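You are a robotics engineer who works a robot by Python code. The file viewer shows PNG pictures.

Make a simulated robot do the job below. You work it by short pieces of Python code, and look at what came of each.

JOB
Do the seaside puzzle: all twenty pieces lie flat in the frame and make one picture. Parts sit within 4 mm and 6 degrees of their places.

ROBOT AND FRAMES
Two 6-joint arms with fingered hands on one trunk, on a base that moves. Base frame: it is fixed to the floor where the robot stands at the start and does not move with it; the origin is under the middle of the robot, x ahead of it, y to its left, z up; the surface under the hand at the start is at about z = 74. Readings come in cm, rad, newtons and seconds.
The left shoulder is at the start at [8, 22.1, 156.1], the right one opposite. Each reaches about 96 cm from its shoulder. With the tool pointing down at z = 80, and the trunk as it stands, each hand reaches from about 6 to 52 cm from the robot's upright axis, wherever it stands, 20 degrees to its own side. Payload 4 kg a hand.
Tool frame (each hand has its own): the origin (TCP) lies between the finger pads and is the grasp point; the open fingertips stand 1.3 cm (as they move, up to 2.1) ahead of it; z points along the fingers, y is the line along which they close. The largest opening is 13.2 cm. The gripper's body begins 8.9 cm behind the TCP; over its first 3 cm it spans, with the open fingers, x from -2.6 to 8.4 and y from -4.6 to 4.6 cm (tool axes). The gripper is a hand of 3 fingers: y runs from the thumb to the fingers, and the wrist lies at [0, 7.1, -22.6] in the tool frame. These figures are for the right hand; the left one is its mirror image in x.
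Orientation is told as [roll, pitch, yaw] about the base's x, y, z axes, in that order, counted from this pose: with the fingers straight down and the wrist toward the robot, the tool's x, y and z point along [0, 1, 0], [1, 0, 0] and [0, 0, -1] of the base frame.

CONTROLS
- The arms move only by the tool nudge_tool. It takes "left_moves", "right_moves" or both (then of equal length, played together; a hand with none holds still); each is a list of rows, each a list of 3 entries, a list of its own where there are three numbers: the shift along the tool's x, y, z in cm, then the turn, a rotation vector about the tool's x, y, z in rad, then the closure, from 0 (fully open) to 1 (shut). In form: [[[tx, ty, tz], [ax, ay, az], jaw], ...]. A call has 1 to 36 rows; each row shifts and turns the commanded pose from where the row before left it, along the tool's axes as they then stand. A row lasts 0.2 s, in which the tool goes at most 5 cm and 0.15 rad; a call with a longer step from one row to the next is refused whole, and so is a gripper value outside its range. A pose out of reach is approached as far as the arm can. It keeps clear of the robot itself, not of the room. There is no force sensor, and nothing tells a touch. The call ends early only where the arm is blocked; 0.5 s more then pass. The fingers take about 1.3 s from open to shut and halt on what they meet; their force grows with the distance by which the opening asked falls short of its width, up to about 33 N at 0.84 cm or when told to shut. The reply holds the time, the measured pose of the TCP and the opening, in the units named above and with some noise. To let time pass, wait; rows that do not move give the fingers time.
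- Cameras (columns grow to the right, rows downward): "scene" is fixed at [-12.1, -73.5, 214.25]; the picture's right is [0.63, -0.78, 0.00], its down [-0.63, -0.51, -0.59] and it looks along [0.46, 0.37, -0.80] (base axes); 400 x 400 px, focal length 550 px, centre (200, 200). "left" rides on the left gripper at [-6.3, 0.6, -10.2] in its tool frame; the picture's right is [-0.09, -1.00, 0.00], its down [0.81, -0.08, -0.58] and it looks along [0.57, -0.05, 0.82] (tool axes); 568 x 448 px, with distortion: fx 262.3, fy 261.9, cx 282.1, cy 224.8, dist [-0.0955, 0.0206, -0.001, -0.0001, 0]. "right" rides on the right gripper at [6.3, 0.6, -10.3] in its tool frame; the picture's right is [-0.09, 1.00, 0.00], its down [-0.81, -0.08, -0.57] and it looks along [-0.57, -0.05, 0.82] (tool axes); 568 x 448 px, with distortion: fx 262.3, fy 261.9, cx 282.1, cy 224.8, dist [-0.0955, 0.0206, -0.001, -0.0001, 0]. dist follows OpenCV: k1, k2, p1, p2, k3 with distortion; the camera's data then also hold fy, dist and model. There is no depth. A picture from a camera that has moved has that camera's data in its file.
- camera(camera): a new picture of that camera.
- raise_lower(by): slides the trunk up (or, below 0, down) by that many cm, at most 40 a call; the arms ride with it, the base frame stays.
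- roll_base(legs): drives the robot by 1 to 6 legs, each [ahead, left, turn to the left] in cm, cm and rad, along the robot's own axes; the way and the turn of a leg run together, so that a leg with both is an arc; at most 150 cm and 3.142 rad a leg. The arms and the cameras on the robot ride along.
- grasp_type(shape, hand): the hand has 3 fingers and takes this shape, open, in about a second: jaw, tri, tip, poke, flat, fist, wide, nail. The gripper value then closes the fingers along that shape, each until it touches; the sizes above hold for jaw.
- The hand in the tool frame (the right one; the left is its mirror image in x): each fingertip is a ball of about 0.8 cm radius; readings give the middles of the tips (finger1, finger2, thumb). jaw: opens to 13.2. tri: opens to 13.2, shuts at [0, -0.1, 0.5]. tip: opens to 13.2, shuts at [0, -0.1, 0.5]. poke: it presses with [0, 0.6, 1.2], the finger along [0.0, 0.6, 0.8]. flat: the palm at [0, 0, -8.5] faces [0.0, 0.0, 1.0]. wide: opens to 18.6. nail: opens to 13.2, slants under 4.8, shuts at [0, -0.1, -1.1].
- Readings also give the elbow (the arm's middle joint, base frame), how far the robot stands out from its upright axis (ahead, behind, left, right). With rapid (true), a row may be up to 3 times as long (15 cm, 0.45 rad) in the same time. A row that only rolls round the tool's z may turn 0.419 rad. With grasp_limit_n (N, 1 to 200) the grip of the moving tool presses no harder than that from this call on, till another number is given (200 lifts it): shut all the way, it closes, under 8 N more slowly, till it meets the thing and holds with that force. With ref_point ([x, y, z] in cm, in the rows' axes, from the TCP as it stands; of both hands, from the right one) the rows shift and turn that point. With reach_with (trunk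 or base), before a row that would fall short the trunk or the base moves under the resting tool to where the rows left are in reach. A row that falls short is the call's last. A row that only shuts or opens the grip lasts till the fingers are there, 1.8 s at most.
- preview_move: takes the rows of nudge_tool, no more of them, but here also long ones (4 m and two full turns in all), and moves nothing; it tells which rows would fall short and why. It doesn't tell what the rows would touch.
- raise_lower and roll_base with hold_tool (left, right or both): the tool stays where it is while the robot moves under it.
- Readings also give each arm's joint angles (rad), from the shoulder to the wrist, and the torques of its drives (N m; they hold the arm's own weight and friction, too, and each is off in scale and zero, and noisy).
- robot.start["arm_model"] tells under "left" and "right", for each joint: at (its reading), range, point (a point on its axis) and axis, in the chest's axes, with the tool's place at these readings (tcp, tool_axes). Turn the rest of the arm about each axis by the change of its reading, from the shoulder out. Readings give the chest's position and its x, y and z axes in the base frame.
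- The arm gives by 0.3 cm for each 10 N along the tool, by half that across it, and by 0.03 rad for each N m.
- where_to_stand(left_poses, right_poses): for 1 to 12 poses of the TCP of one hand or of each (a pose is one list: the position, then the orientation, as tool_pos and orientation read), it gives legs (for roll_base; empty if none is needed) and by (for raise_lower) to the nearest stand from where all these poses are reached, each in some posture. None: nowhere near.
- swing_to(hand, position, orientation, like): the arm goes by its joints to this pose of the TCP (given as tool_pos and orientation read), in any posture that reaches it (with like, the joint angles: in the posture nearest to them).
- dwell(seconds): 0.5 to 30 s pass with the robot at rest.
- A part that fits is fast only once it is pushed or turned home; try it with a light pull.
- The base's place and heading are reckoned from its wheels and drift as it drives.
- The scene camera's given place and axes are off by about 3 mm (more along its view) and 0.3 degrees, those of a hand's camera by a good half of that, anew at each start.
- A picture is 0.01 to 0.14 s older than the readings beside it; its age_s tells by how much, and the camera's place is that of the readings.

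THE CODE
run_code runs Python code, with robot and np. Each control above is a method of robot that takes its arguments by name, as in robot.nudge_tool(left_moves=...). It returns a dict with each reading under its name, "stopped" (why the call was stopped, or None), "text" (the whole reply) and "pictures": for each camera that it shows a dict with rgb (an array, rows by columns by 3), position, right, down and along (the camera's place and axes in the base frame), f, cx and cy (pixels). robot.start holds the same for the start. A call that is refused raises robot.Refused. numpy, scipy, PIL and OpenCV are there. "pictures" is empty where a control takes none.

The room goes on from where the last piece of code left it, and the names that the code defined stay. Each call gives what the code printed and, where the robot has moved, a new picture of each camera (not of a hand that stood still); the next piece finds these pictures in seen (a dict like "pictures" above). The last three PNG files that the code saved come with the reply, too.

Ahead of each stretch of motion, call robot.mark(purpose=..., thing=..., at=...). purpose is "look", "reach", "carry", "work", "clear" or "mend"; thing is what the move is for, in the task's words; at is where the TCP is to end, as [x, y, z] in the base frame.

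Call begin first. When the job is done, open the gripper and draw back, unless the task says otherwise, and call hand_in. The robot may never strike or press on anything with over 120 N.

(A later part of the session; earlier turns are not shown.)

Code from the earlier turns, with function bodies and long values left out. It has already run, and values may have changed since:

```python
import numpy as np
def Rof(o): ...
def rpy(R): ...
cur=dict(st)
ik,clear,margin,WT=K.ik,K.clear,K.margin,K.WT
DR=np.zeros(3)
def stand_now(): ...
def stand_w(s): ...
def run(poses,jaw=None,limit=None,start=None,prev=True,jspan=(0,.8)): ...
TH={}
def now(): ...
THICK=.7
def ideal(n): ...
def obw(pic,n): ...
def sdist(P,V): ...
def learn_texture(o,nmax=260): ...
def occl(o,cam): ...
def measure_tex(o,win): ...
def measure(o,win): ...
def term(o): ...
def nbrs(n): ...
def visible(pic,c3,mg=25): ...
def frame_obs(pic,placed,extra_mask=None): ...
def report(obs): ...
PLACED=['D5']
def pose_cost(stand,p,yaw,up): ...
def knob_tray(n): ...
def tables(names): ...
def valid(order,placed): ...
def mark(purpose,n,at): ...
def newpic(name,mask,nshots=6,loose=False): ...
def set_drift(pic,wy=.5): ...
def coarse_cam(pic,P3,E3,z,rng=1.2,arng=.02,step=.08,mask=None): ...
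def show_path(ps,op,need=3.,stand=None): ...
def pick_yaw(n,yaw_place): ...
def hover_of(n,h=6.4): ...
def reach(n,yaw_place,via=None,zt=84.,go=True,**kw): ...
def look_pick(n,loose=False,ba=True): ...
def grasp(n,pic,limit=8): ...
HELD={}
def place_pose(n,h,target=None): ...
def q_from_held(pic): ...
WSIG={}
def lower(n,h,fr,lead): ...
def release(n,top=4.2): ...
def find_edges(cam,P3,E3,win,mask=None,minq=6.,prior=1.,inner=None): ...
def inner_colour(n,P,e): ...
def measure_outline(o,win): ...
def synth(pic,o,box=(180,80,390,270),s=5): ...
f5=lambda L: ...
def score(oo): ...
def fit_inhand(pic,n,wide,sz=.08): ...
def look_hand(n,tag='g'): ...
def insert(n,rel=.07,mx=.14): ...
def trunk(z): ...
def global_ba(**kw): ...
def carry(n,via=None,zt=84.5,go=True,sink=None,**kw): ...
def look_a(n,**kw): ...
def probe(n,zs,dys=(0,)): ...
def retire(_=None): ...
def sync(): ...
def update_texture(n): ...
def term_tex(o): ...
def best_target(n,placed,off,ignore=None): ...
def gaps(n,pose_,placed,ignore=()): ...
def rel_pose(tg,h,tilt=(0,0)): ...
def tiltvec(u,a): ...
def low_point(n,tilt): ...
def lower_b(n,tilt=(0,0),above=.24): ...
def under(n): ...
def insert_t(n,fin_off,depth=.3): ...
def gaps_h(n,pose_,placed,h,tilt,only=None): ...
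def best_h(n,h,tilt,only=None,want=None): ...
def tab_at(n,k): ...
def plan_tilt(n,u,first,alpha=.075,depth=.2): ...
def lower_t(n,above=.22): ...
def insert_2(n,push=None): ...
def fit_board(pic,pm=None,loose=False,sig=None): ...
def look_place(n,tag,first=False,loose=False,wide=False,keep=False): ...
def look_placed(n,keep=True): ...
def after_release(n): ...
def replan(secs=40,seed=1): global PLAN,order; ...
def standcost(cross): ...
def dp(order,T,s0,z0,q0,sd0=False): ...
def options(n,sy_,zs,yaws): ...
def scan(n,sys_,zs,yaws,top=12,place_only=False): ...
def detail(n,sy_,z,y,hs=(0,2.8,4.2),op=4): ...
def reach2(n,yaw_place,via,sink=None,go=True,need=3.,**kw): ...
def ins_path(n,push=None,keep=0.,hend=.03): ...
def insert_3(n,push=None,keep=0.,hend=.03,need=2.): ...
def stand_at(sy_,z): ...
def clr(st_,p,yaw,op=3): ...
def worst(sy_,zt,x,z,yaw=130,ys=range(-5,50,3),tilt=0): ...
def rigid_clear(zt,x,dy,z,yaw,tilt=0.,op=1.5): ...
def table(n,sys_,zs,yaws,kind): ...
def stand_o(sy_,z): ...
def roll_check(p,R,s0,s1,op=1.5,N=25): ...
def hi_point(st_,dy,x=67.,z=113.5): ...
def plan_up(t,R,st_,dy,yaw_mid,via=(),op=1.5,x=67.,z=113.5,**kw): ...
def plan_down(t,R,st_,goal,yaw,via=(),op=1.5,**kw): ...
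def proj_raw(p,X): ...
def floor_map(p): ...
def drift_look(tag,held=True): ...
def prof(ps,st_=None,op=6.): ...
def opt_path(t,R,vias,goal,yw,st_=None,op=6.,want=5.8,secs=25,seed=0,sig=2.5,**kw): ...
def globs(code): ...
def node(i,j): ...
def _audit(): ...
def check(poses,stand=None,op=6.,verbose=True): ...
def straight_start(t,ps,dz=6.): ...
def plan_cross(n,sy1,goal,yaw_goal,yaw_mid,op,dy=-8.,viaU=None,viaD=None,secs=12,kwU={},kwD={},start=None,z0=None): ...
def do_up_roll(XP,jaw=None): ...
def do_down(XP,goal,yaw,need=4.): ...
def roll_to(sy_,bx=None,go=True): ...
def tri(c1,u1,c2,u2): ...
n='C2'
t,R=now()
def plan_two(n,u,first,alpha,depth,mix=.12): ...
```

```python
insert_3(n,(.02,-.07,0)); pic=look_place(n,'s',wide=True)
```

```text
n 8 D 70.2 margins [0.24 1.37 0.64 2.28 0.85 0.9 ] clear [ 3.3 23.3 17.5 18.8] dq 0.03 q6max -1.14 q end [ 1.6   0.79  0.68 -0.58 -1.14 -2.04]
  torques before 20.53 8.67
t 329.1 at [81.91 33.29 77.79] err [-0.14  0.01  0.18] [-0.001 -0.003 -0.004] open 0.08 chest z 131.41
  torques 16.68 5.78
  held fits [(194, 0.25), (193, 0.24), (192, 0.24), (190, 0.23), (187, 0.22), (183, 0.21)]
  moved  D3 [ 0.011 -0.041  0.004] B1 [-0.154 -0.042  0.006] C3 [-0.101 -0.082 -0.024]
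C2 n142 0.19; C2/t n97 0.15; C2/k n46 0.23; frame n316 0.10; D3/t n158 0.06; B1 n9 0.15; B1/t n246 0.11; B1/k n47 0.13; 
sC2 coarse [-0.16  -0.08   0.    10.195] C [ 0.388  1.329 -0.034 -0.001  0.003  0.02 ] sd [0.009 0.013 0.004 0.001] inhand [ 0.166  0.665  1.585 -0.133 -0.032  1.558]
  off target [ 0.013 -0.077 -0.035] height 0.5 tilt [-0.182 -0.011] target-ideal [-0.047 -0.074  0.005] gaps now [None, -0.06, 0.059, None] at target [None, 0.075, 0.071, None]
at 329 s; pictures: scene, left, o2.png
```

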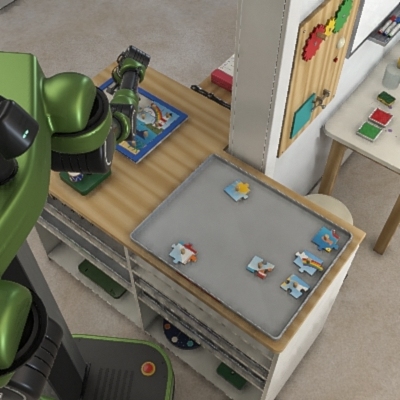

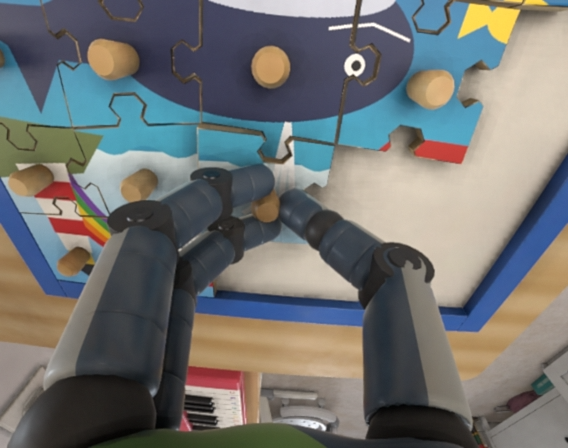

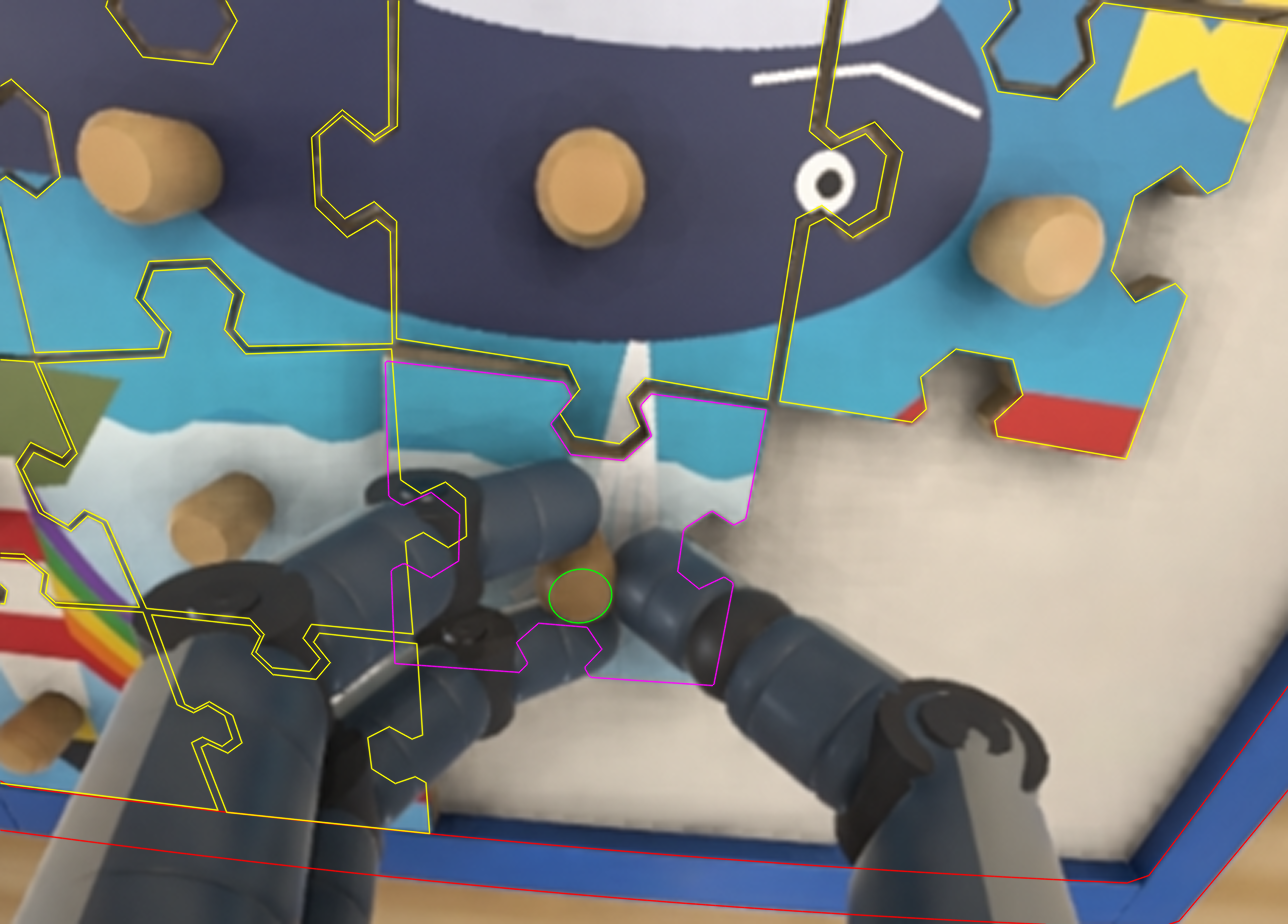

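```python
t,R=now(); mark('mend',n,t+[0,0,.5])
ps=[(t+np.array([0,.02,.25]),R),(t+np.array([0,.06,.5]),R)]; run(ps,start=(t,R)); print(cur['left_joint torques'],cur['left_fingertips'])
pic=look_place(n,'m',wide=True); pic=look_place(n,'m2',wide=True)
print('  '.join('%s %+.2f %+.2f %+.3f'%(m,*(TH['W'+m]-ideal(m))) for m in PLACED))
```

```text
t 330.1 at [82.01 33.22 77.83] err [ 0.01 -0.17 -0.54] [-0.004  0.001 -0.   ] open 0.13 chest z 131.24
[0.06, 19.2, -0.87, 8.94, -0.32, 0.27, 0.21] [[-1.16, 1.06, 0.43], [1.26, 0.51, 0.44], [0.0, -0.79, 0.29]]
  held fits [(193, -0.06), (193, -0.06), (193, -0.04), (191, -0.03), (191, -0.01), (190, -0.01)]
  moved  B1 [ 0.073  0.008 -0.014] C3 [ 0.032 -0.033  0.013]
C2 n145 0.16; C2/t n95 0.11; C2/k n49 0.17; frame n318 0.09; D3/t n160 0.08; B1/t n252 0.15; B1/k n45 0.18; 
mC2 coarse [ 0.     0.     0.    10.253] C [ 0.459  1.309 -0.06   0.    -0.001  0.019] sd [0.007 0.01  0.003 0.001] inhand [ 0.215  0.69   1.642 -0.067 -0.074  1.537]
  off target [ 0.002 -0.184 -0.047] height 0.64 tilt [-0.119 -0.054] target-ideal [ 0.011 -0.103 -0.004] gaps now [None, -0.118, 0.07, None] at target [None, 0.048, 0.043, None]
  held fits [(194, -0.0), (194, 0.0), (194, 0.0), (194, -0.01), (193, 0.03), (193, 0.03)]
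C2 n145 0.17; C2/t n95 0.11; C2/k n46 0.18; frame n317 0.08; D3/t n159 0.07; B1/t n252 0.15; B1/k n45 0.19; 
m2C2 coarse [ 0.    0.    0.   11.52] C [ 0.465  1.309 -0.062  0.    -0.001  0.018] sd [0.007 0.01  0.003 0.001] inhand [ 0.218  0.688  1.649 -0.066 -0.074  1.538]
  off target [ 0.004 -0.181 -0.047] height 0.63 tilt [-0.118 -0.053] target-ideal [ 0.018 -0.106 -0.004] gaps now [None, -0.116, 0.075, None] at target [None, 0.047, 0.041, None]
D5 -0.01 -0.00 +0.008  D4 +0.02 -0.03 +0.004  B2 +0.01 -0.02 +0.001  C1 -0.02 -0.06 -0.002  A1 -0.02 -0.00 -0.006  A4 -0.01 -0.09 -0.004  D3 -0.03 -0.06 +0.011  A3 +0.06 -0.05 +0.000  B1 +0.02 -0.09 -0.031  B3 +0.02 +0.07 +0.003  B4 +0.06 -0.05 +0.020  D1 -0.01 -0.07 +0.003  C3 +0.10 -0.05 -0.008
at 330 s; pictures: scene, o2.png
```

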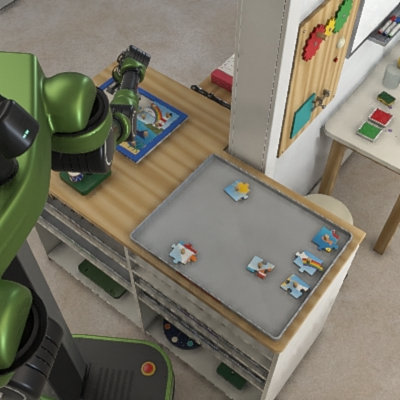

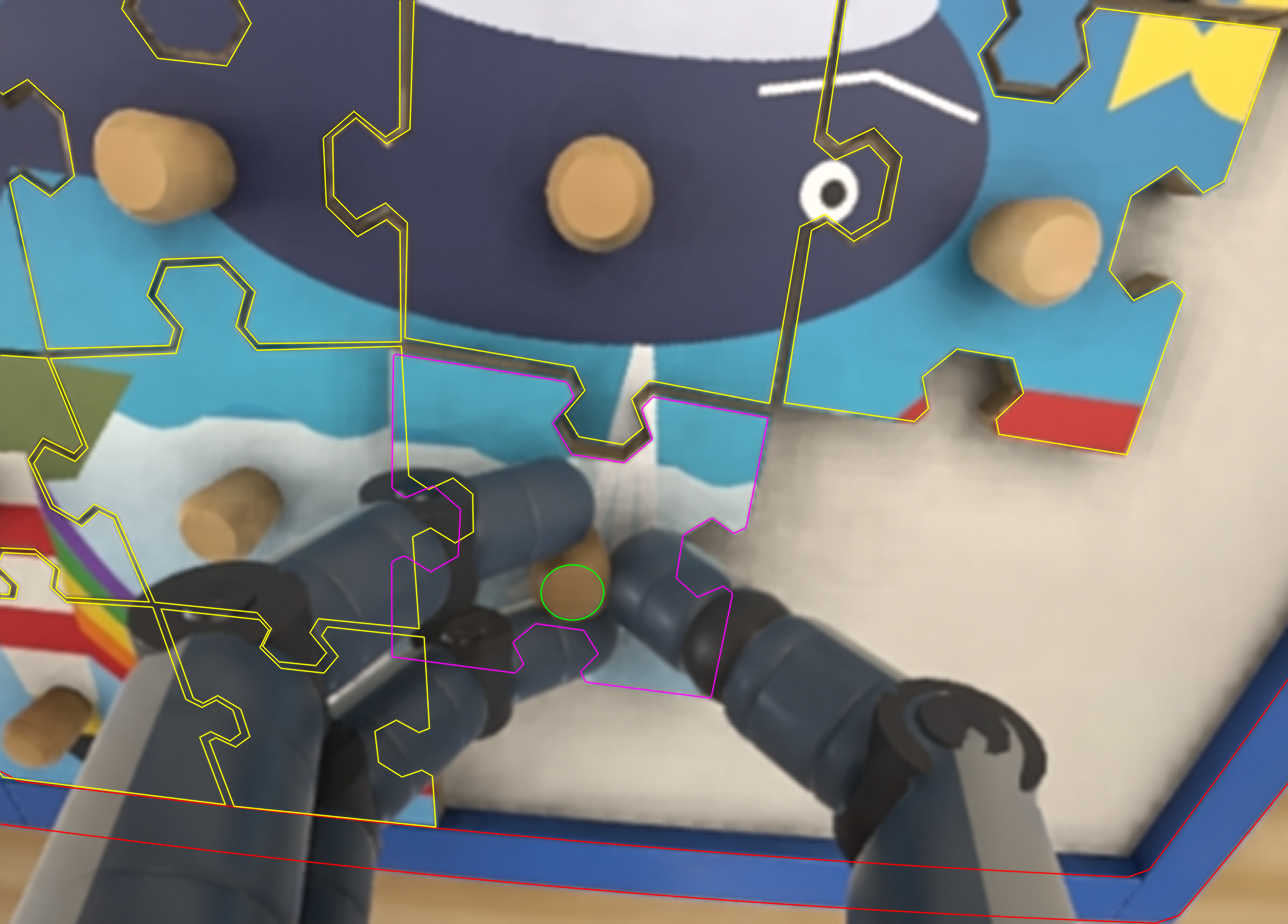

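```python
tl=np.array([-.075,-.05]); tg2,g2=best_h(n,0,(0,0),only=[1]); print((tg2-ideal(n)).round(3),g2)
HELD['now']=t,R=now(); q=TH['Q'+HELD['pic']]; tg2=tg2+np.array([.01,.0,0])
ps=[rel_pose(q[:3]*(1-w)+tg2*w,.69,q[4:]*(1-w)+tl*w) for w in (.5,1.)]; c=check(ps,op=1.5); assert c['cl'][0]>2.5
run(ps,start=(t,R)); print(cur['left_joint torques']); pic=look_place(n,'m3',wide=True)
def under_gaps(n):
    q=TH['Q'+HELD['pic']]; un=q[:3]+np.array([-q[5],q[4],0])*THICK; print('  underside-ideal',(un-ideal(n)).round(3),'gaps',gaps(n,un,PLACED)[0]); return un
under_gaps(n); print([(k,(best_h(n,0,(0,0),only=[k])[0]-ideal(n)).round(3)) for k in (1,2)])
```

```text
[-0.075 -0.045  0.002] 0.12137856171412163
n 2 D 69.9 margins [0.27 1.38 0.67 2.22 0.83 0.98] clear [ 4.7 22.5 17.8 19.1] dq 0.04 q6max -1.16 q end [ 1.59  0.78  0.7  -0.64 -1.18 -1.98]
t 331.2 at [81.8  33.51 78.17] err [ 0.02  0.04 -0.02] [-0.003  0.001 -0.002] open 0.19 chest z 131.24
[-0.16, 20.56, -0.3, 7.91, -0.67, 0.11, 0.07]
  held fits [(199, 0.02), (199, 0.02), (199, 0.03), (198, 0.03), (198, 0.05), (198, 0.05)]
  moved  B1 [-0.063  0.047  0.022] C3 [-0.016  0.    -0.009]
C2 n144 0.15; C2/t n91 0.12; C2/k n52 0.23; frame n327 0.10; D3/t n164 0.08; B1 n8 0.22; B1/t n251 0.14; B1/k n52 0.16; 
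m3C2 coarse [-0.16  -0.32   0.     8.045] C [ 0.551  1.33   0.12   0.001 -0.     0.017] sd [0.007 0.009 0.004 0.001] inhand [ 0.245  0.727  1.622 -0.077 -0.103  1.546]
  off target [-0.003  0.019  0.009] height 0.75 tilt [-0.089 -0.077] target-ideal [-0.032 -0.054 -0.   ] gaps now [None, 0.093, 0.083, None] at target [None, 0.113, 0.113, None]
  underside-ideal [ 0.019 -0.097  0.009] gaps [None, 0.035, 0.074, None]
[(1, array([-0.056, -0.041,  0.003])), (2, array([-0.022, -0.08 , -0.003]))]
at 331 s; pictures: scene, left, o2.png
```

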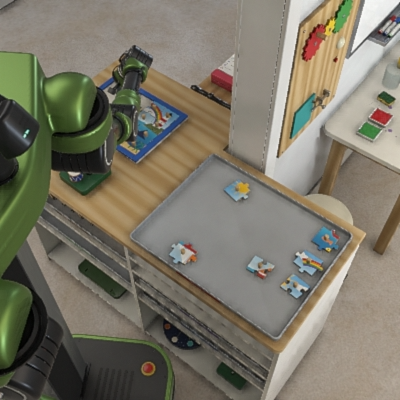

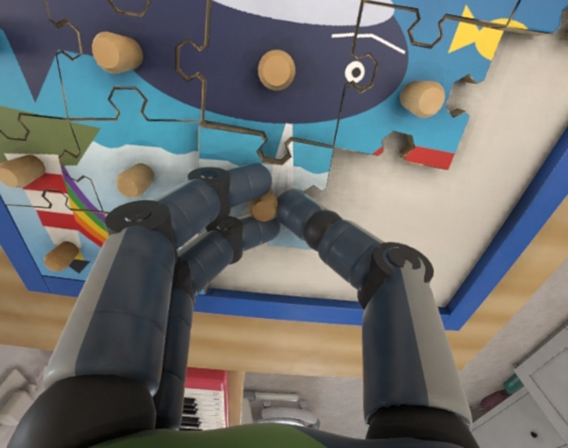

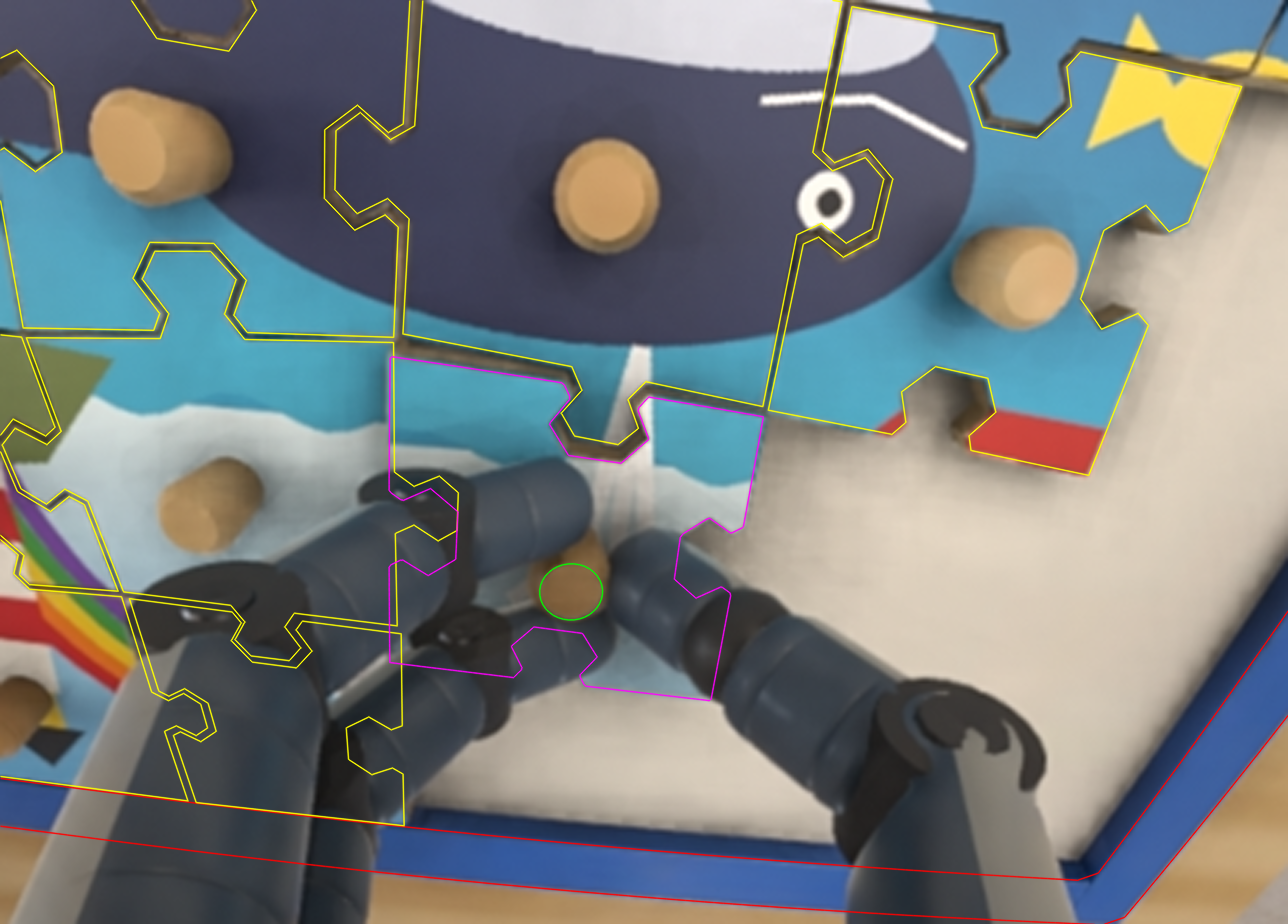

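```python
HELD['now']=t,R=now(); q=TH['Q'+HELD['pic']]; tl=q[4:].copy(); tg=ideal(n)+np.array([-.05,-.03,.002])
ps=[rel_pose(tg,h_,tl*f_) for h_,f_ in ((.74,.75),(.68,.45),(.56,.2),(.44,.08),(.33,0))]; c=check(ps,op=1.5); assert c['cl'][0]>2.5
run(ps,start=(t,R)); print(cur['left_joint torques']); pic=look_place(n,'m4',wide=True); under_gaps(n)
```

```text
n 5 D 70.8 margins [0.29 1.34 0.55 2.09 0.83 1.03] clear [ 5.2 20.1 16.5 19.2] dq 0.04 q6max -1.17 q end [ 1.55  0.82  0.59 -0.78 -1.17 -1.9 ]
t 332.5 at [82.03 33.43 77.93] err [0.19 0.13 0.23] [ 0.005 -0.003 -0.002] open 0.17 chest z 131.24
[0.33, 20.85, -0.35, 8.02, -0.8, 0.24, 0.16]
  held fits [(198, 0.06), (197, 0.06), (196, 0.04), (196, 0.04), (196, 0.03), (196, 0.03)]
  moved  D3 [ 0.04   0.039 -0.01 ] B1 [-0.015  0.046  0.014] B3 [ 0.011 -0.035  0.007] C3 [-0.108  0.047  0.013]
C2 n142 0.14; C2/t n93 0.14; C2/k n53 0.23; frame n345 0.16; D3/t n162 0.11; B1/t n250 0.14; B1/k n47 0.16; 
m4C2 coarse [ 0.08   0.     0.005 11.447] C [ 0.458  1.306 -0.098 -0.001  0.     0.016] sd [0.007 0.009 0.004 0.001] inhand [ 0.239  0.759  1.571 -0.053 -0.102  1.552]
  off target [0.03  0.035 0.004] height 0.43 tilt [ 0.03  -0.004] target-ideal [-0.002  0.012  0.002] gaps now [None, 0.091, 0.078, None] at target [None, 0.103, 0.1, None]
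  underside-ideal [0.031 0.067 0.006] gaps [None, 0.078, 0.058, None]
at 333 s; pictures: scene, left, o2.png
```

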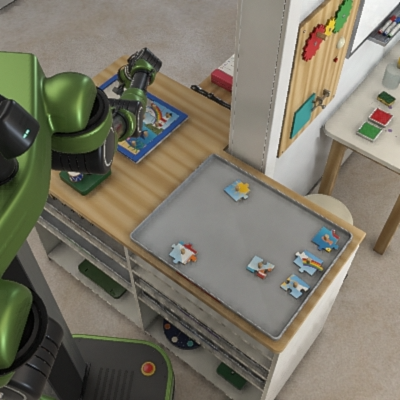

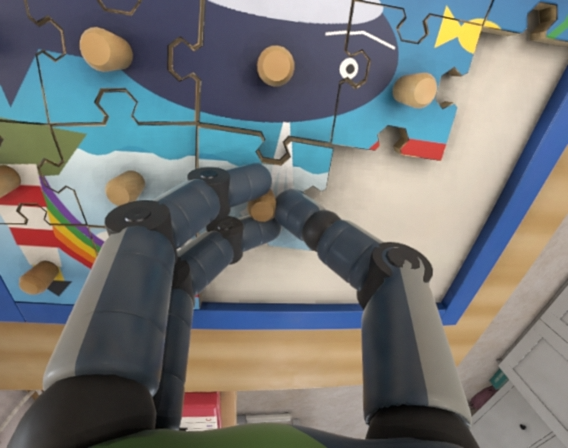

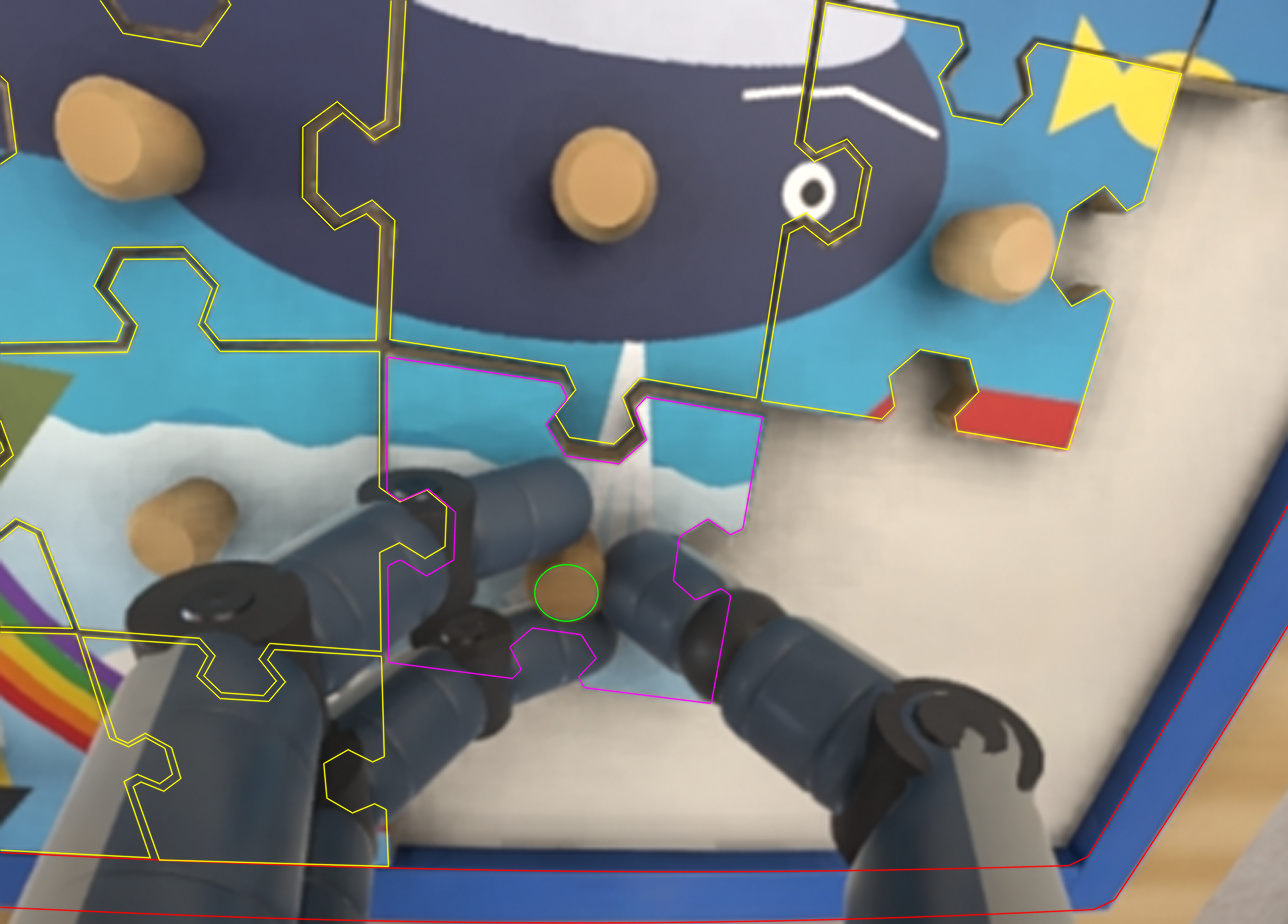

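```python
HELD['now']=t,R=now(); q=TH['Q'+HELD['pic']]; tl=q[4:].copy(); tg=ideal(n)+np.array([-.04,-.08,.0]); mark('carry',n,t-[0,0,.4])
ps=[rel_pose((tg+q[:3])/2,.24,tl*.6),rel_pose(tg,.05,tl*.25)]; c=check(ps,op=1.5); assert c['cl'][0]>2.5
run(ps,start=(t,R)); print(cur['left_joint torques'])
for b in PLACED: WSIG['W'+b]=[.08,.08,.01] if b in nbrs(n) else [.05,.05,.006]
pic=look_place(n,'s2',wide=True)
```

```text
n 2 D 71.0 margins [0.32 1.33 0.53 2.09 0.85 1.09] clear [ 6.6 20.3 16.5 19.8] dq 0.02 q6max -1.15 q end [ 1.55  0.83  0.56 -0.76 -1.15 -1.91]
t 333.3 at [81.89 33.37 77.51] err [-0.06  0.03 -0.07] [0.001 0.001 0.006] open 0.17 chest z 131.24
[0.49, 20.19, -0.36, 7.73, -0.64, 0.11, 0.02]
  held fits [(203, -0.0), (203, -0.0), (203, -0.0), (203, -0.01), (203, -0.0), (202, -0.01)]
  moved  D3 [-0.038 -0.006  0.007] B1 [-0.042 -0.039 -0.009]
C2 n142 0.19; C2/t n91 0.13; C2/k n51 0.19; frame n330 0.12; D3/t n160 0.09; B1/t n250 0.13; B1/k n48 0.13; 
s2C2 coarse [ 0.     0.     0.    12.274] C [ 0.435  1.29  -0.032  0.     0.001  0.017] sd [0.011 0.012 0.005 0.001] inhand [ 0.249  0.749  1.576 -0.047 -0.112  1.551]
  off target [-0.015 -0.064 -0.002] height 0.0 tilt [ 0.016 -0.008] target-ideal [-0.063 -0.026  0.006] gaps now [None, 0.062, 0.084, None] at target [None, 0.127, 0.108, None]
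at 333 s; pictures: scene, left, o2.png
```

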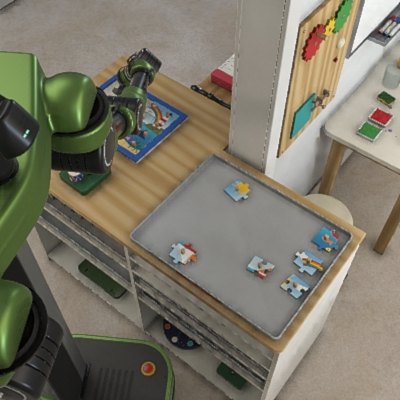

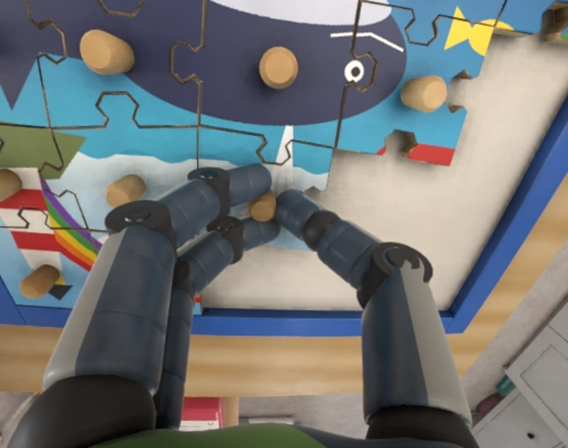

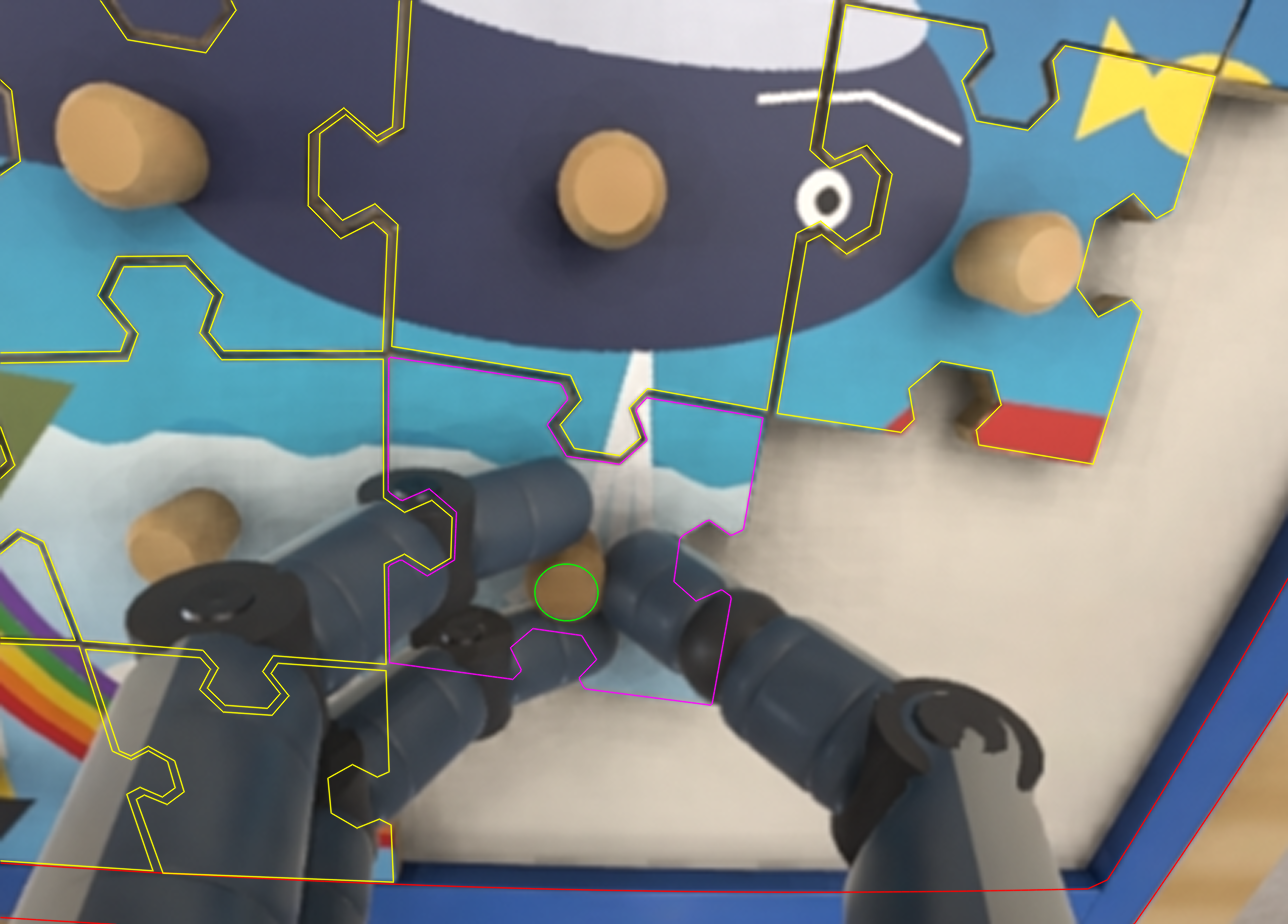

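```python
release(n); after_release(n)
s=stand_w(stand_now()); print(np.round(s,2))
def table2(n,zs,yaws,kind,dy=0):
    s=stand_w(stand_now()); dl=ideal(n)[2]-TH['P'+n][2]; print(n,kind,' yaws',list(yaws))
    for z in zs:
        st_=(s[0],s[1]+dy,s[2],z)
        v=[pose_cost(st_,np.r_[ideal(n)[:2],77.7],np.radians(y),4.2)[0] if kind=='place' else pose_cost(st_,knob_tray(n)+[0,0,2],np.radians(y)-dl,4.6)[0] for y in yaws]
        print('z',z,' '.join('  - ' if not np.isfinite(a) else '%4.1f'%a for a in v))
Y2=range(-140,-100,4); table2('B5',[131.3,129.5,128,126],Y2,'place'); table2('B5',[135,131.3,129.5,128],Y2,'pick')
for z_,y_ in ((131.3,-124),(128,-124),(128,-118),(126,-120)):
    p_=np.r_[ideal('B5')[:2],77.5]; R_=Rof([0,0,np.radians(y_)]); r_=ik('left',(s[0],s[1],s[2],z_),p_,R_); print(z_,y_,'D %.1f'%r_[1]['D'],r_[0].round(2),np.round(clear('left',(s[0],s[1],s[2],z_),r_[1],p_,R_,2),1))
for z_,y_ in ((131.3,-124),(131.3,-118),(128,-124),(128,-118)):
    for hz in (2,6.4):
        p_=knob_tray('B5')+[0,0,hz]; R_=Rof([0,0,pick_yaw('B5',np.radians(y_))]); r_=ik('left',(s[0],s[1],s[2],z_),p_,R_); print('pick',z_,y_,'D %.1f'%r_[1]['D'],r_[0].round(2),margin(r_[0]).min().round(2))
```

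```text
moved  A1 [ 0.003 -0.056  0.001] D3 [-0.065 -0.058  0.   ] B1 [-0.01  -0.041  0.   ] B3 [-0.067 -0.037  0.007] B4 [-0.075  0.034 -0.022] C2 [-0.062 -0.041 -0.006]
frame n387 0.09; D3/t n162 0.08; B1/t n257 0.08; B1/k n48 0.10; C2 n140 0.18; C2/t n176 0.09; C2/k n52 0.30; 
rC2 C [ 0.398  1.431  0.096  0.    -0.003  0.017] piece-ideal [-0.14  -0.131 -0.002] height -0.02+-0.04 tilt [-0.005  0.006] gaps [None, 0.063, 0.084, None]
release shift in tool [-0.062  0.039] -0.006
D5 -0.01 -0.00 +0.008  D4 -0.01 -0.04 +0.004  B2 -0.01 -0.04 +0.003  C1 -0.02 -0.06 -0.002  A1 -0.02 -0.05 -0.003  A4 -0.04 -0.08 +0.004  D3 -0.08 -0.08 +0.006  A3 +0.06 -0.05 +0.000  B1 -0.11 -0.08 -0.004  B3 -0.05 -0.00 +0.020  B4 -0.01 -0.01 -0.001  D1 -0.01 -0.07 +0.003  C3 -0.07 -0.02 -0.003  C2 -0.14 -0.13 -0.002
[  8.01 -12.66  -1.   131.24]
B5 place  yaws [-140, -136, -132, -128, -124, -120, -116, -112, -108, -104]
z 131.3   -    -    -    -    -    -    -    -    -    - 
z 129.5   -    -   2.0   -    -    -    -    -    -    - 
z 128   -    -   2.6  1.9  1.5  1.2   -    -    -    - 
z 126   -    -   3.1  2.2  1.9  1.5  1.2  0.9  1.0   - 
B5 pick  yaws [-140, -136, -132, -128, -124, -120, -116, -112, -108, -104]
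z 135  0.0  0.0  0.0  0.0  0.2  0.5  0.9   -    -    - 
z 131.3  0.0  0.0  0.3  0.5   -    -    -    -    -    - 
z 129.5  0.0  0.3  0.5   -    -    -    -    -    -    - 
z 128  0.2  0.4   -    -    -    -    -    -    -    - 
131.3 -124 D 71.4 [ 1.58  0.88  0.48 -0.38 -0.75 -2.55] [ 5.7 22.3 17.1 20.6]
128 -124 D 70.1 [ 1.58  0.83  0.69 -0.33 -0.89 -2.62] [ 4.4 22.3 17.1 19.8]
128 -118 D 70.4 [ 1.57  0.85  0.65 -0.41 -0.91 -2.47] [ 4.9 21.8 17.1 20.1]
126 -120 D 69.5 [ 1.57  0.82  0.75 -0.36 -0.97 -2.55] [ 4.1 21.9 17.1 19.8]
pick 131.3 -124 D 66.4 [ 0.06  0.59  1.01 -0.68 -1.81 -1.34] 0.2
pick 131.3 -124 D 64.5 [ 0.06  0.59  1.14 -0.7  -1.91 -1.42] 0.1
pick 131.3 -118 D 67.0 [ 0.07  0.62  0.97 -0.65 -1.85 -1.24] 0.15
pick 131.3 -118 D 65.1 [ 0.07  0.61  1.1  -0.68 -1.96 -1.33] 0.05
pick 128 -124 D 64.9 [ 0.06  0.59  1.11 -0.69 -1.88 -1.4 ] 0.12
pick 128 -124 D 63.1 [ 0.06  0.6   1.22 -0.72 -1.97 -1.48] 0.03
pick 128 -118 D 65.6 [ 0.07  0.61  1.07 -0.67 -1.93 -1.31] 0.07
pick 128 -118 D 63.8 [ 0.07  0.62  1.18 -0.71 -2.03 -1.39] -0.02
at 336 s; pictures: scene, left, o3.png
```

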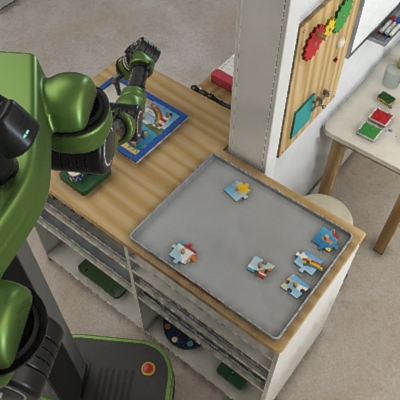

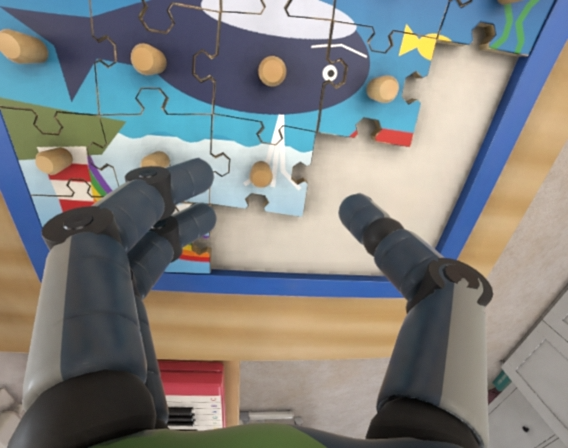

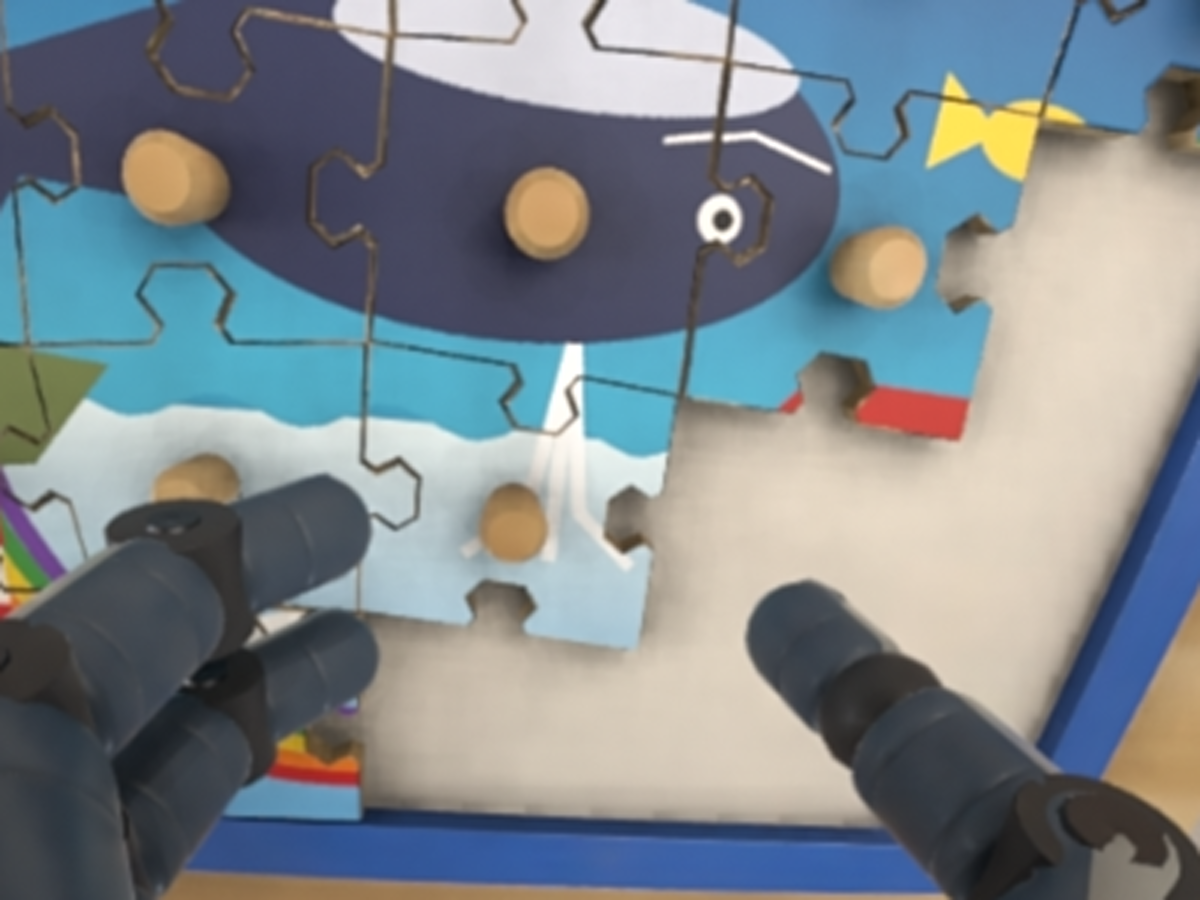

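```python
n='B5'; YP=np.radians(-127); t,R=now(); h=hover_of(n)
for via in ([[t[0]-1,t[1]-3,84.5],[74,0,85],[71,-42,84.5]],[[t[0]-1,t[1]-3,84.5],[72,-10,85],[70,-44,84.5]]):
    ps=reach2(n,YP,via,go=False)
```

```text
n 22 D 68.2 margins [0.33 1.29 0.66 2.1  0.11 0.81] clear [ 6.4  7.8 10.3  5.6] dq 0.19 q6max -1.33 q end [ 0.06  0.58  1.16 -0.7  -1.89 -1.45]
tilt 0.20
n 2 D 66.2 margins [1.8  1.58 0.99 2.16 0.12 1.55] clear [33.9 29.4 16.6  7.6] dq 0.13 q6max -1.79 q end [ 0.06  0.58  1.02 -0.68 -1.79 -1.37]
n 22 D 68.2 margins [0.33 1.25 0.61 2.09 0.11 0.81] clear [ 6.4  7.7 10.1  5.2] dq 0.19 q6max -1.33 q end [ 0.06  0.58  1.16 -0.7  -1.89 -1.45]
tilt 0.22
n 2 D 66.2 margins [1.8  1.58 0.99 2.16 0.12 1.55] clear [33.9 29.4 16.6  7.6] dq 0.13 q6max -1.79 q end [ 0.06  0.58  1.02 -0.68 -1.79 -1.37]
at 336 s; pictures: none, as the robot has not moved
```

```python
ps=reach2(n,YP,[[t[0]-1,t[1]-3,84.5],[74,0,85],[71,-42,84.5]]); pic=look_pick(n,loose=True); print(DR)
```

```text
n 22 D 68.2 margins [0.33 1.29 0.66 2.1  0.11 0.81] clear [ 6.4  7.8 10.3  5.6] dq 0.19 q6max -1.33 q end [ 0.06  0.58  1.16 -0.7  -1.89 -1.45]
tilt 0.20
n 2 D 66.2 margins [1.8  1.58 0.99 2.16 0.12 1.55] clear [33.9 29.4 16.6  7.6] dq 0.13 q6max -1.79 q end [ 0.06  0.58  1.02 -0.68 -1.79 -1.37]
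t 341.2 at [ 67.   -49.28  81.64] err [-0.45  0.11  0.09] [ 0.001 -0.003 -0.006] open 5.85 chest z 131.26
BA 17s size [5.806 6.209] g [0.134] z [75.157] mount [0.215 0.003 0.175 0.002 0.004 0.002] F [79.699 34.036 -0.006] Fz [75.718] Fdim [11.683 15.589  1.983  0.758] c [0.068] Wz [75.794] sd c [0.008] sd g [0.003]
hB5 coarse [-0.08   0.     0.    21.543] C [ 1.909  1.163 -0.079  0.001 -0.     0.016] tex 260 K [ 0.01 -0.  ]
A5 n191 0.18; B5 n276 0.13; C5 n194 0.10; B5/k n55 0.15; 
knob in tool [ 0.36 -0.18  6.45]
[1.09570155 0.03820717 0.01669345]
at 341 s; pictures: scene, left, o1.png
```

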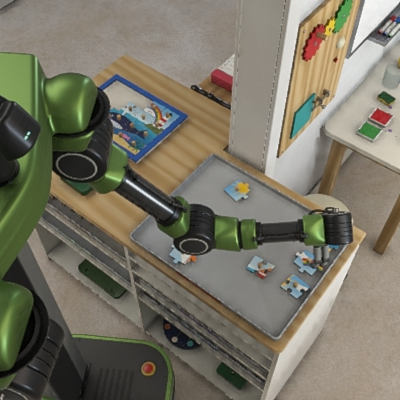

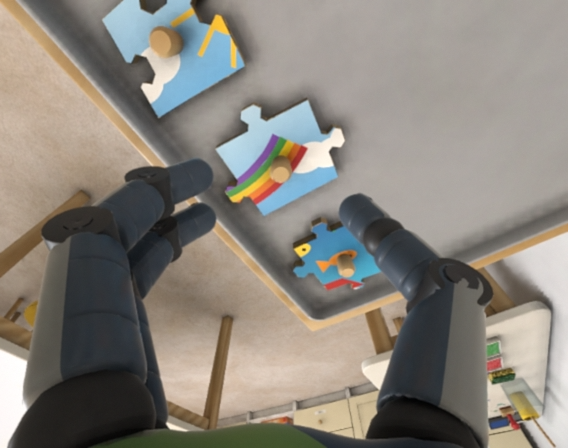

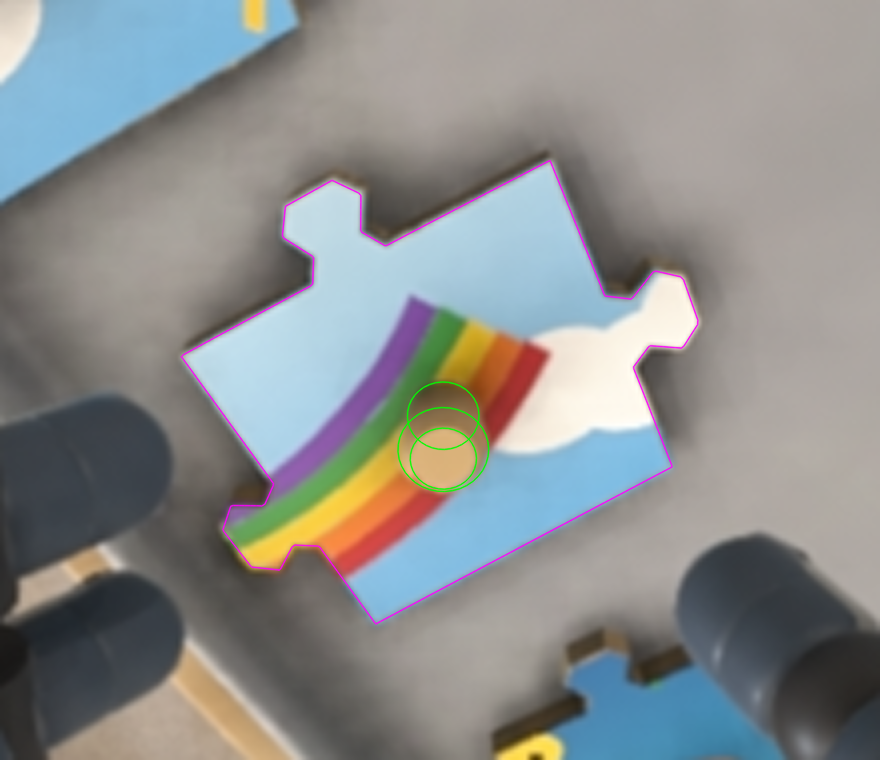

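```python
grasp(n,pic)
t,R=now(); h,Rh=place_pose(n,2.8); print(h,np.degrees(rpy(Rh)))
for zt in (131.3,128,126.5,125): probe(n,[zt])
ps=carry(n,via=[[t[0]+.3,t[1]+1,84.5],[73,0,86],[h[0]-2,h[1]-4,87]],sink=126.8,go=False)
```

```text
n 5 D 65.8 margins [1.8  1.6  1.02 2.16 0.13 1.56] clear [34.1 29.8 16.4  7.4] dq 0.04 q6max -1.79 q end [ 0.07  0.57  1.05 -0.68 -1.79 -1.38]
t 345.0 grip 0.35 [[-1.18, 0.62, 0.43], [1.21, 1.15, 0.51], [-0.02, -0.93, 0.42]] torques 16.37 8.35
  held fits [(232, 0.02), (231, 0.02), (230, 0.02), (187, -0.05), (158, -0.07), (140, -0.04)]
B5 n167 0.15; B5/t n78 0.08; B5/k n45 0.16; 
inhand [ 0.258  0.369  1.746  0.02  -0.005  2.261]
[87.89810728 32.74204458 80.41036607] [   0.52274178   -1.07143647 -130.87309442]
dy 0 z 131.3 n 2 D 71.7 margins [0.27 1.25 0.39 2.61 1.16 0.23] clear [ 5.1 23.3 17.3 20.1] dq 0.22 q6max -0.70 q end [ 1.6   0.92  0.42 -0.26 -0.7  -2.72]
dy 0 z 128 n 2 D 70.3 margins [0.27 1.32 0.62 2.64 1.05 0.2 ] clear [ 4.1 23.3 17.3 19.8] dq 0.13 q6max -0.86 q end [ 1.6   0.85  0.66 -0.22 -0.86 -2.78]
dy 0 z 126.5 n 2 D 69.8 margins [0.27 1.33 0.69 2.65 1.   0.19] clear [ 3.5 23.3 17.3 19.8] dq 0.11 q6max -0.91 q end [ 1.6   0.84  0.72 -0.21 -0.91 -2.79]
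dy 0 z 125 n 2 D 69.2 margins [0.27 1.33 0.75 2.66 0.96 0.18] clear [ 3.2 23.3 17.2 19.8] dq 0.09 q6max -0.96 q end [ 1.6   0.83  0.78 -0.2  -0.96 -2.8 ]
n 23 D 68.6 margins [0.27 1.24 0.56 2.11 0.13 0.19] clear [ 5.8 10.9 10.1  5.2] dq 0.21 q6max -0.99 q end [ 1.6   0.81  0.84 -0.21 -0.99 -2.81]
tilt 0.16
n 2 D 68.9 margins [0.27 1.34 0.78 2.67 1.02 0.19] clear [ 3.7 23.3 19.1 19.8] dq 0.00 q6max -0.99 q end [ 1.6   0.83  0.81 -0.2  -0.99 -2.81]
at 345 s; pictures: scene, left, o1.png
```

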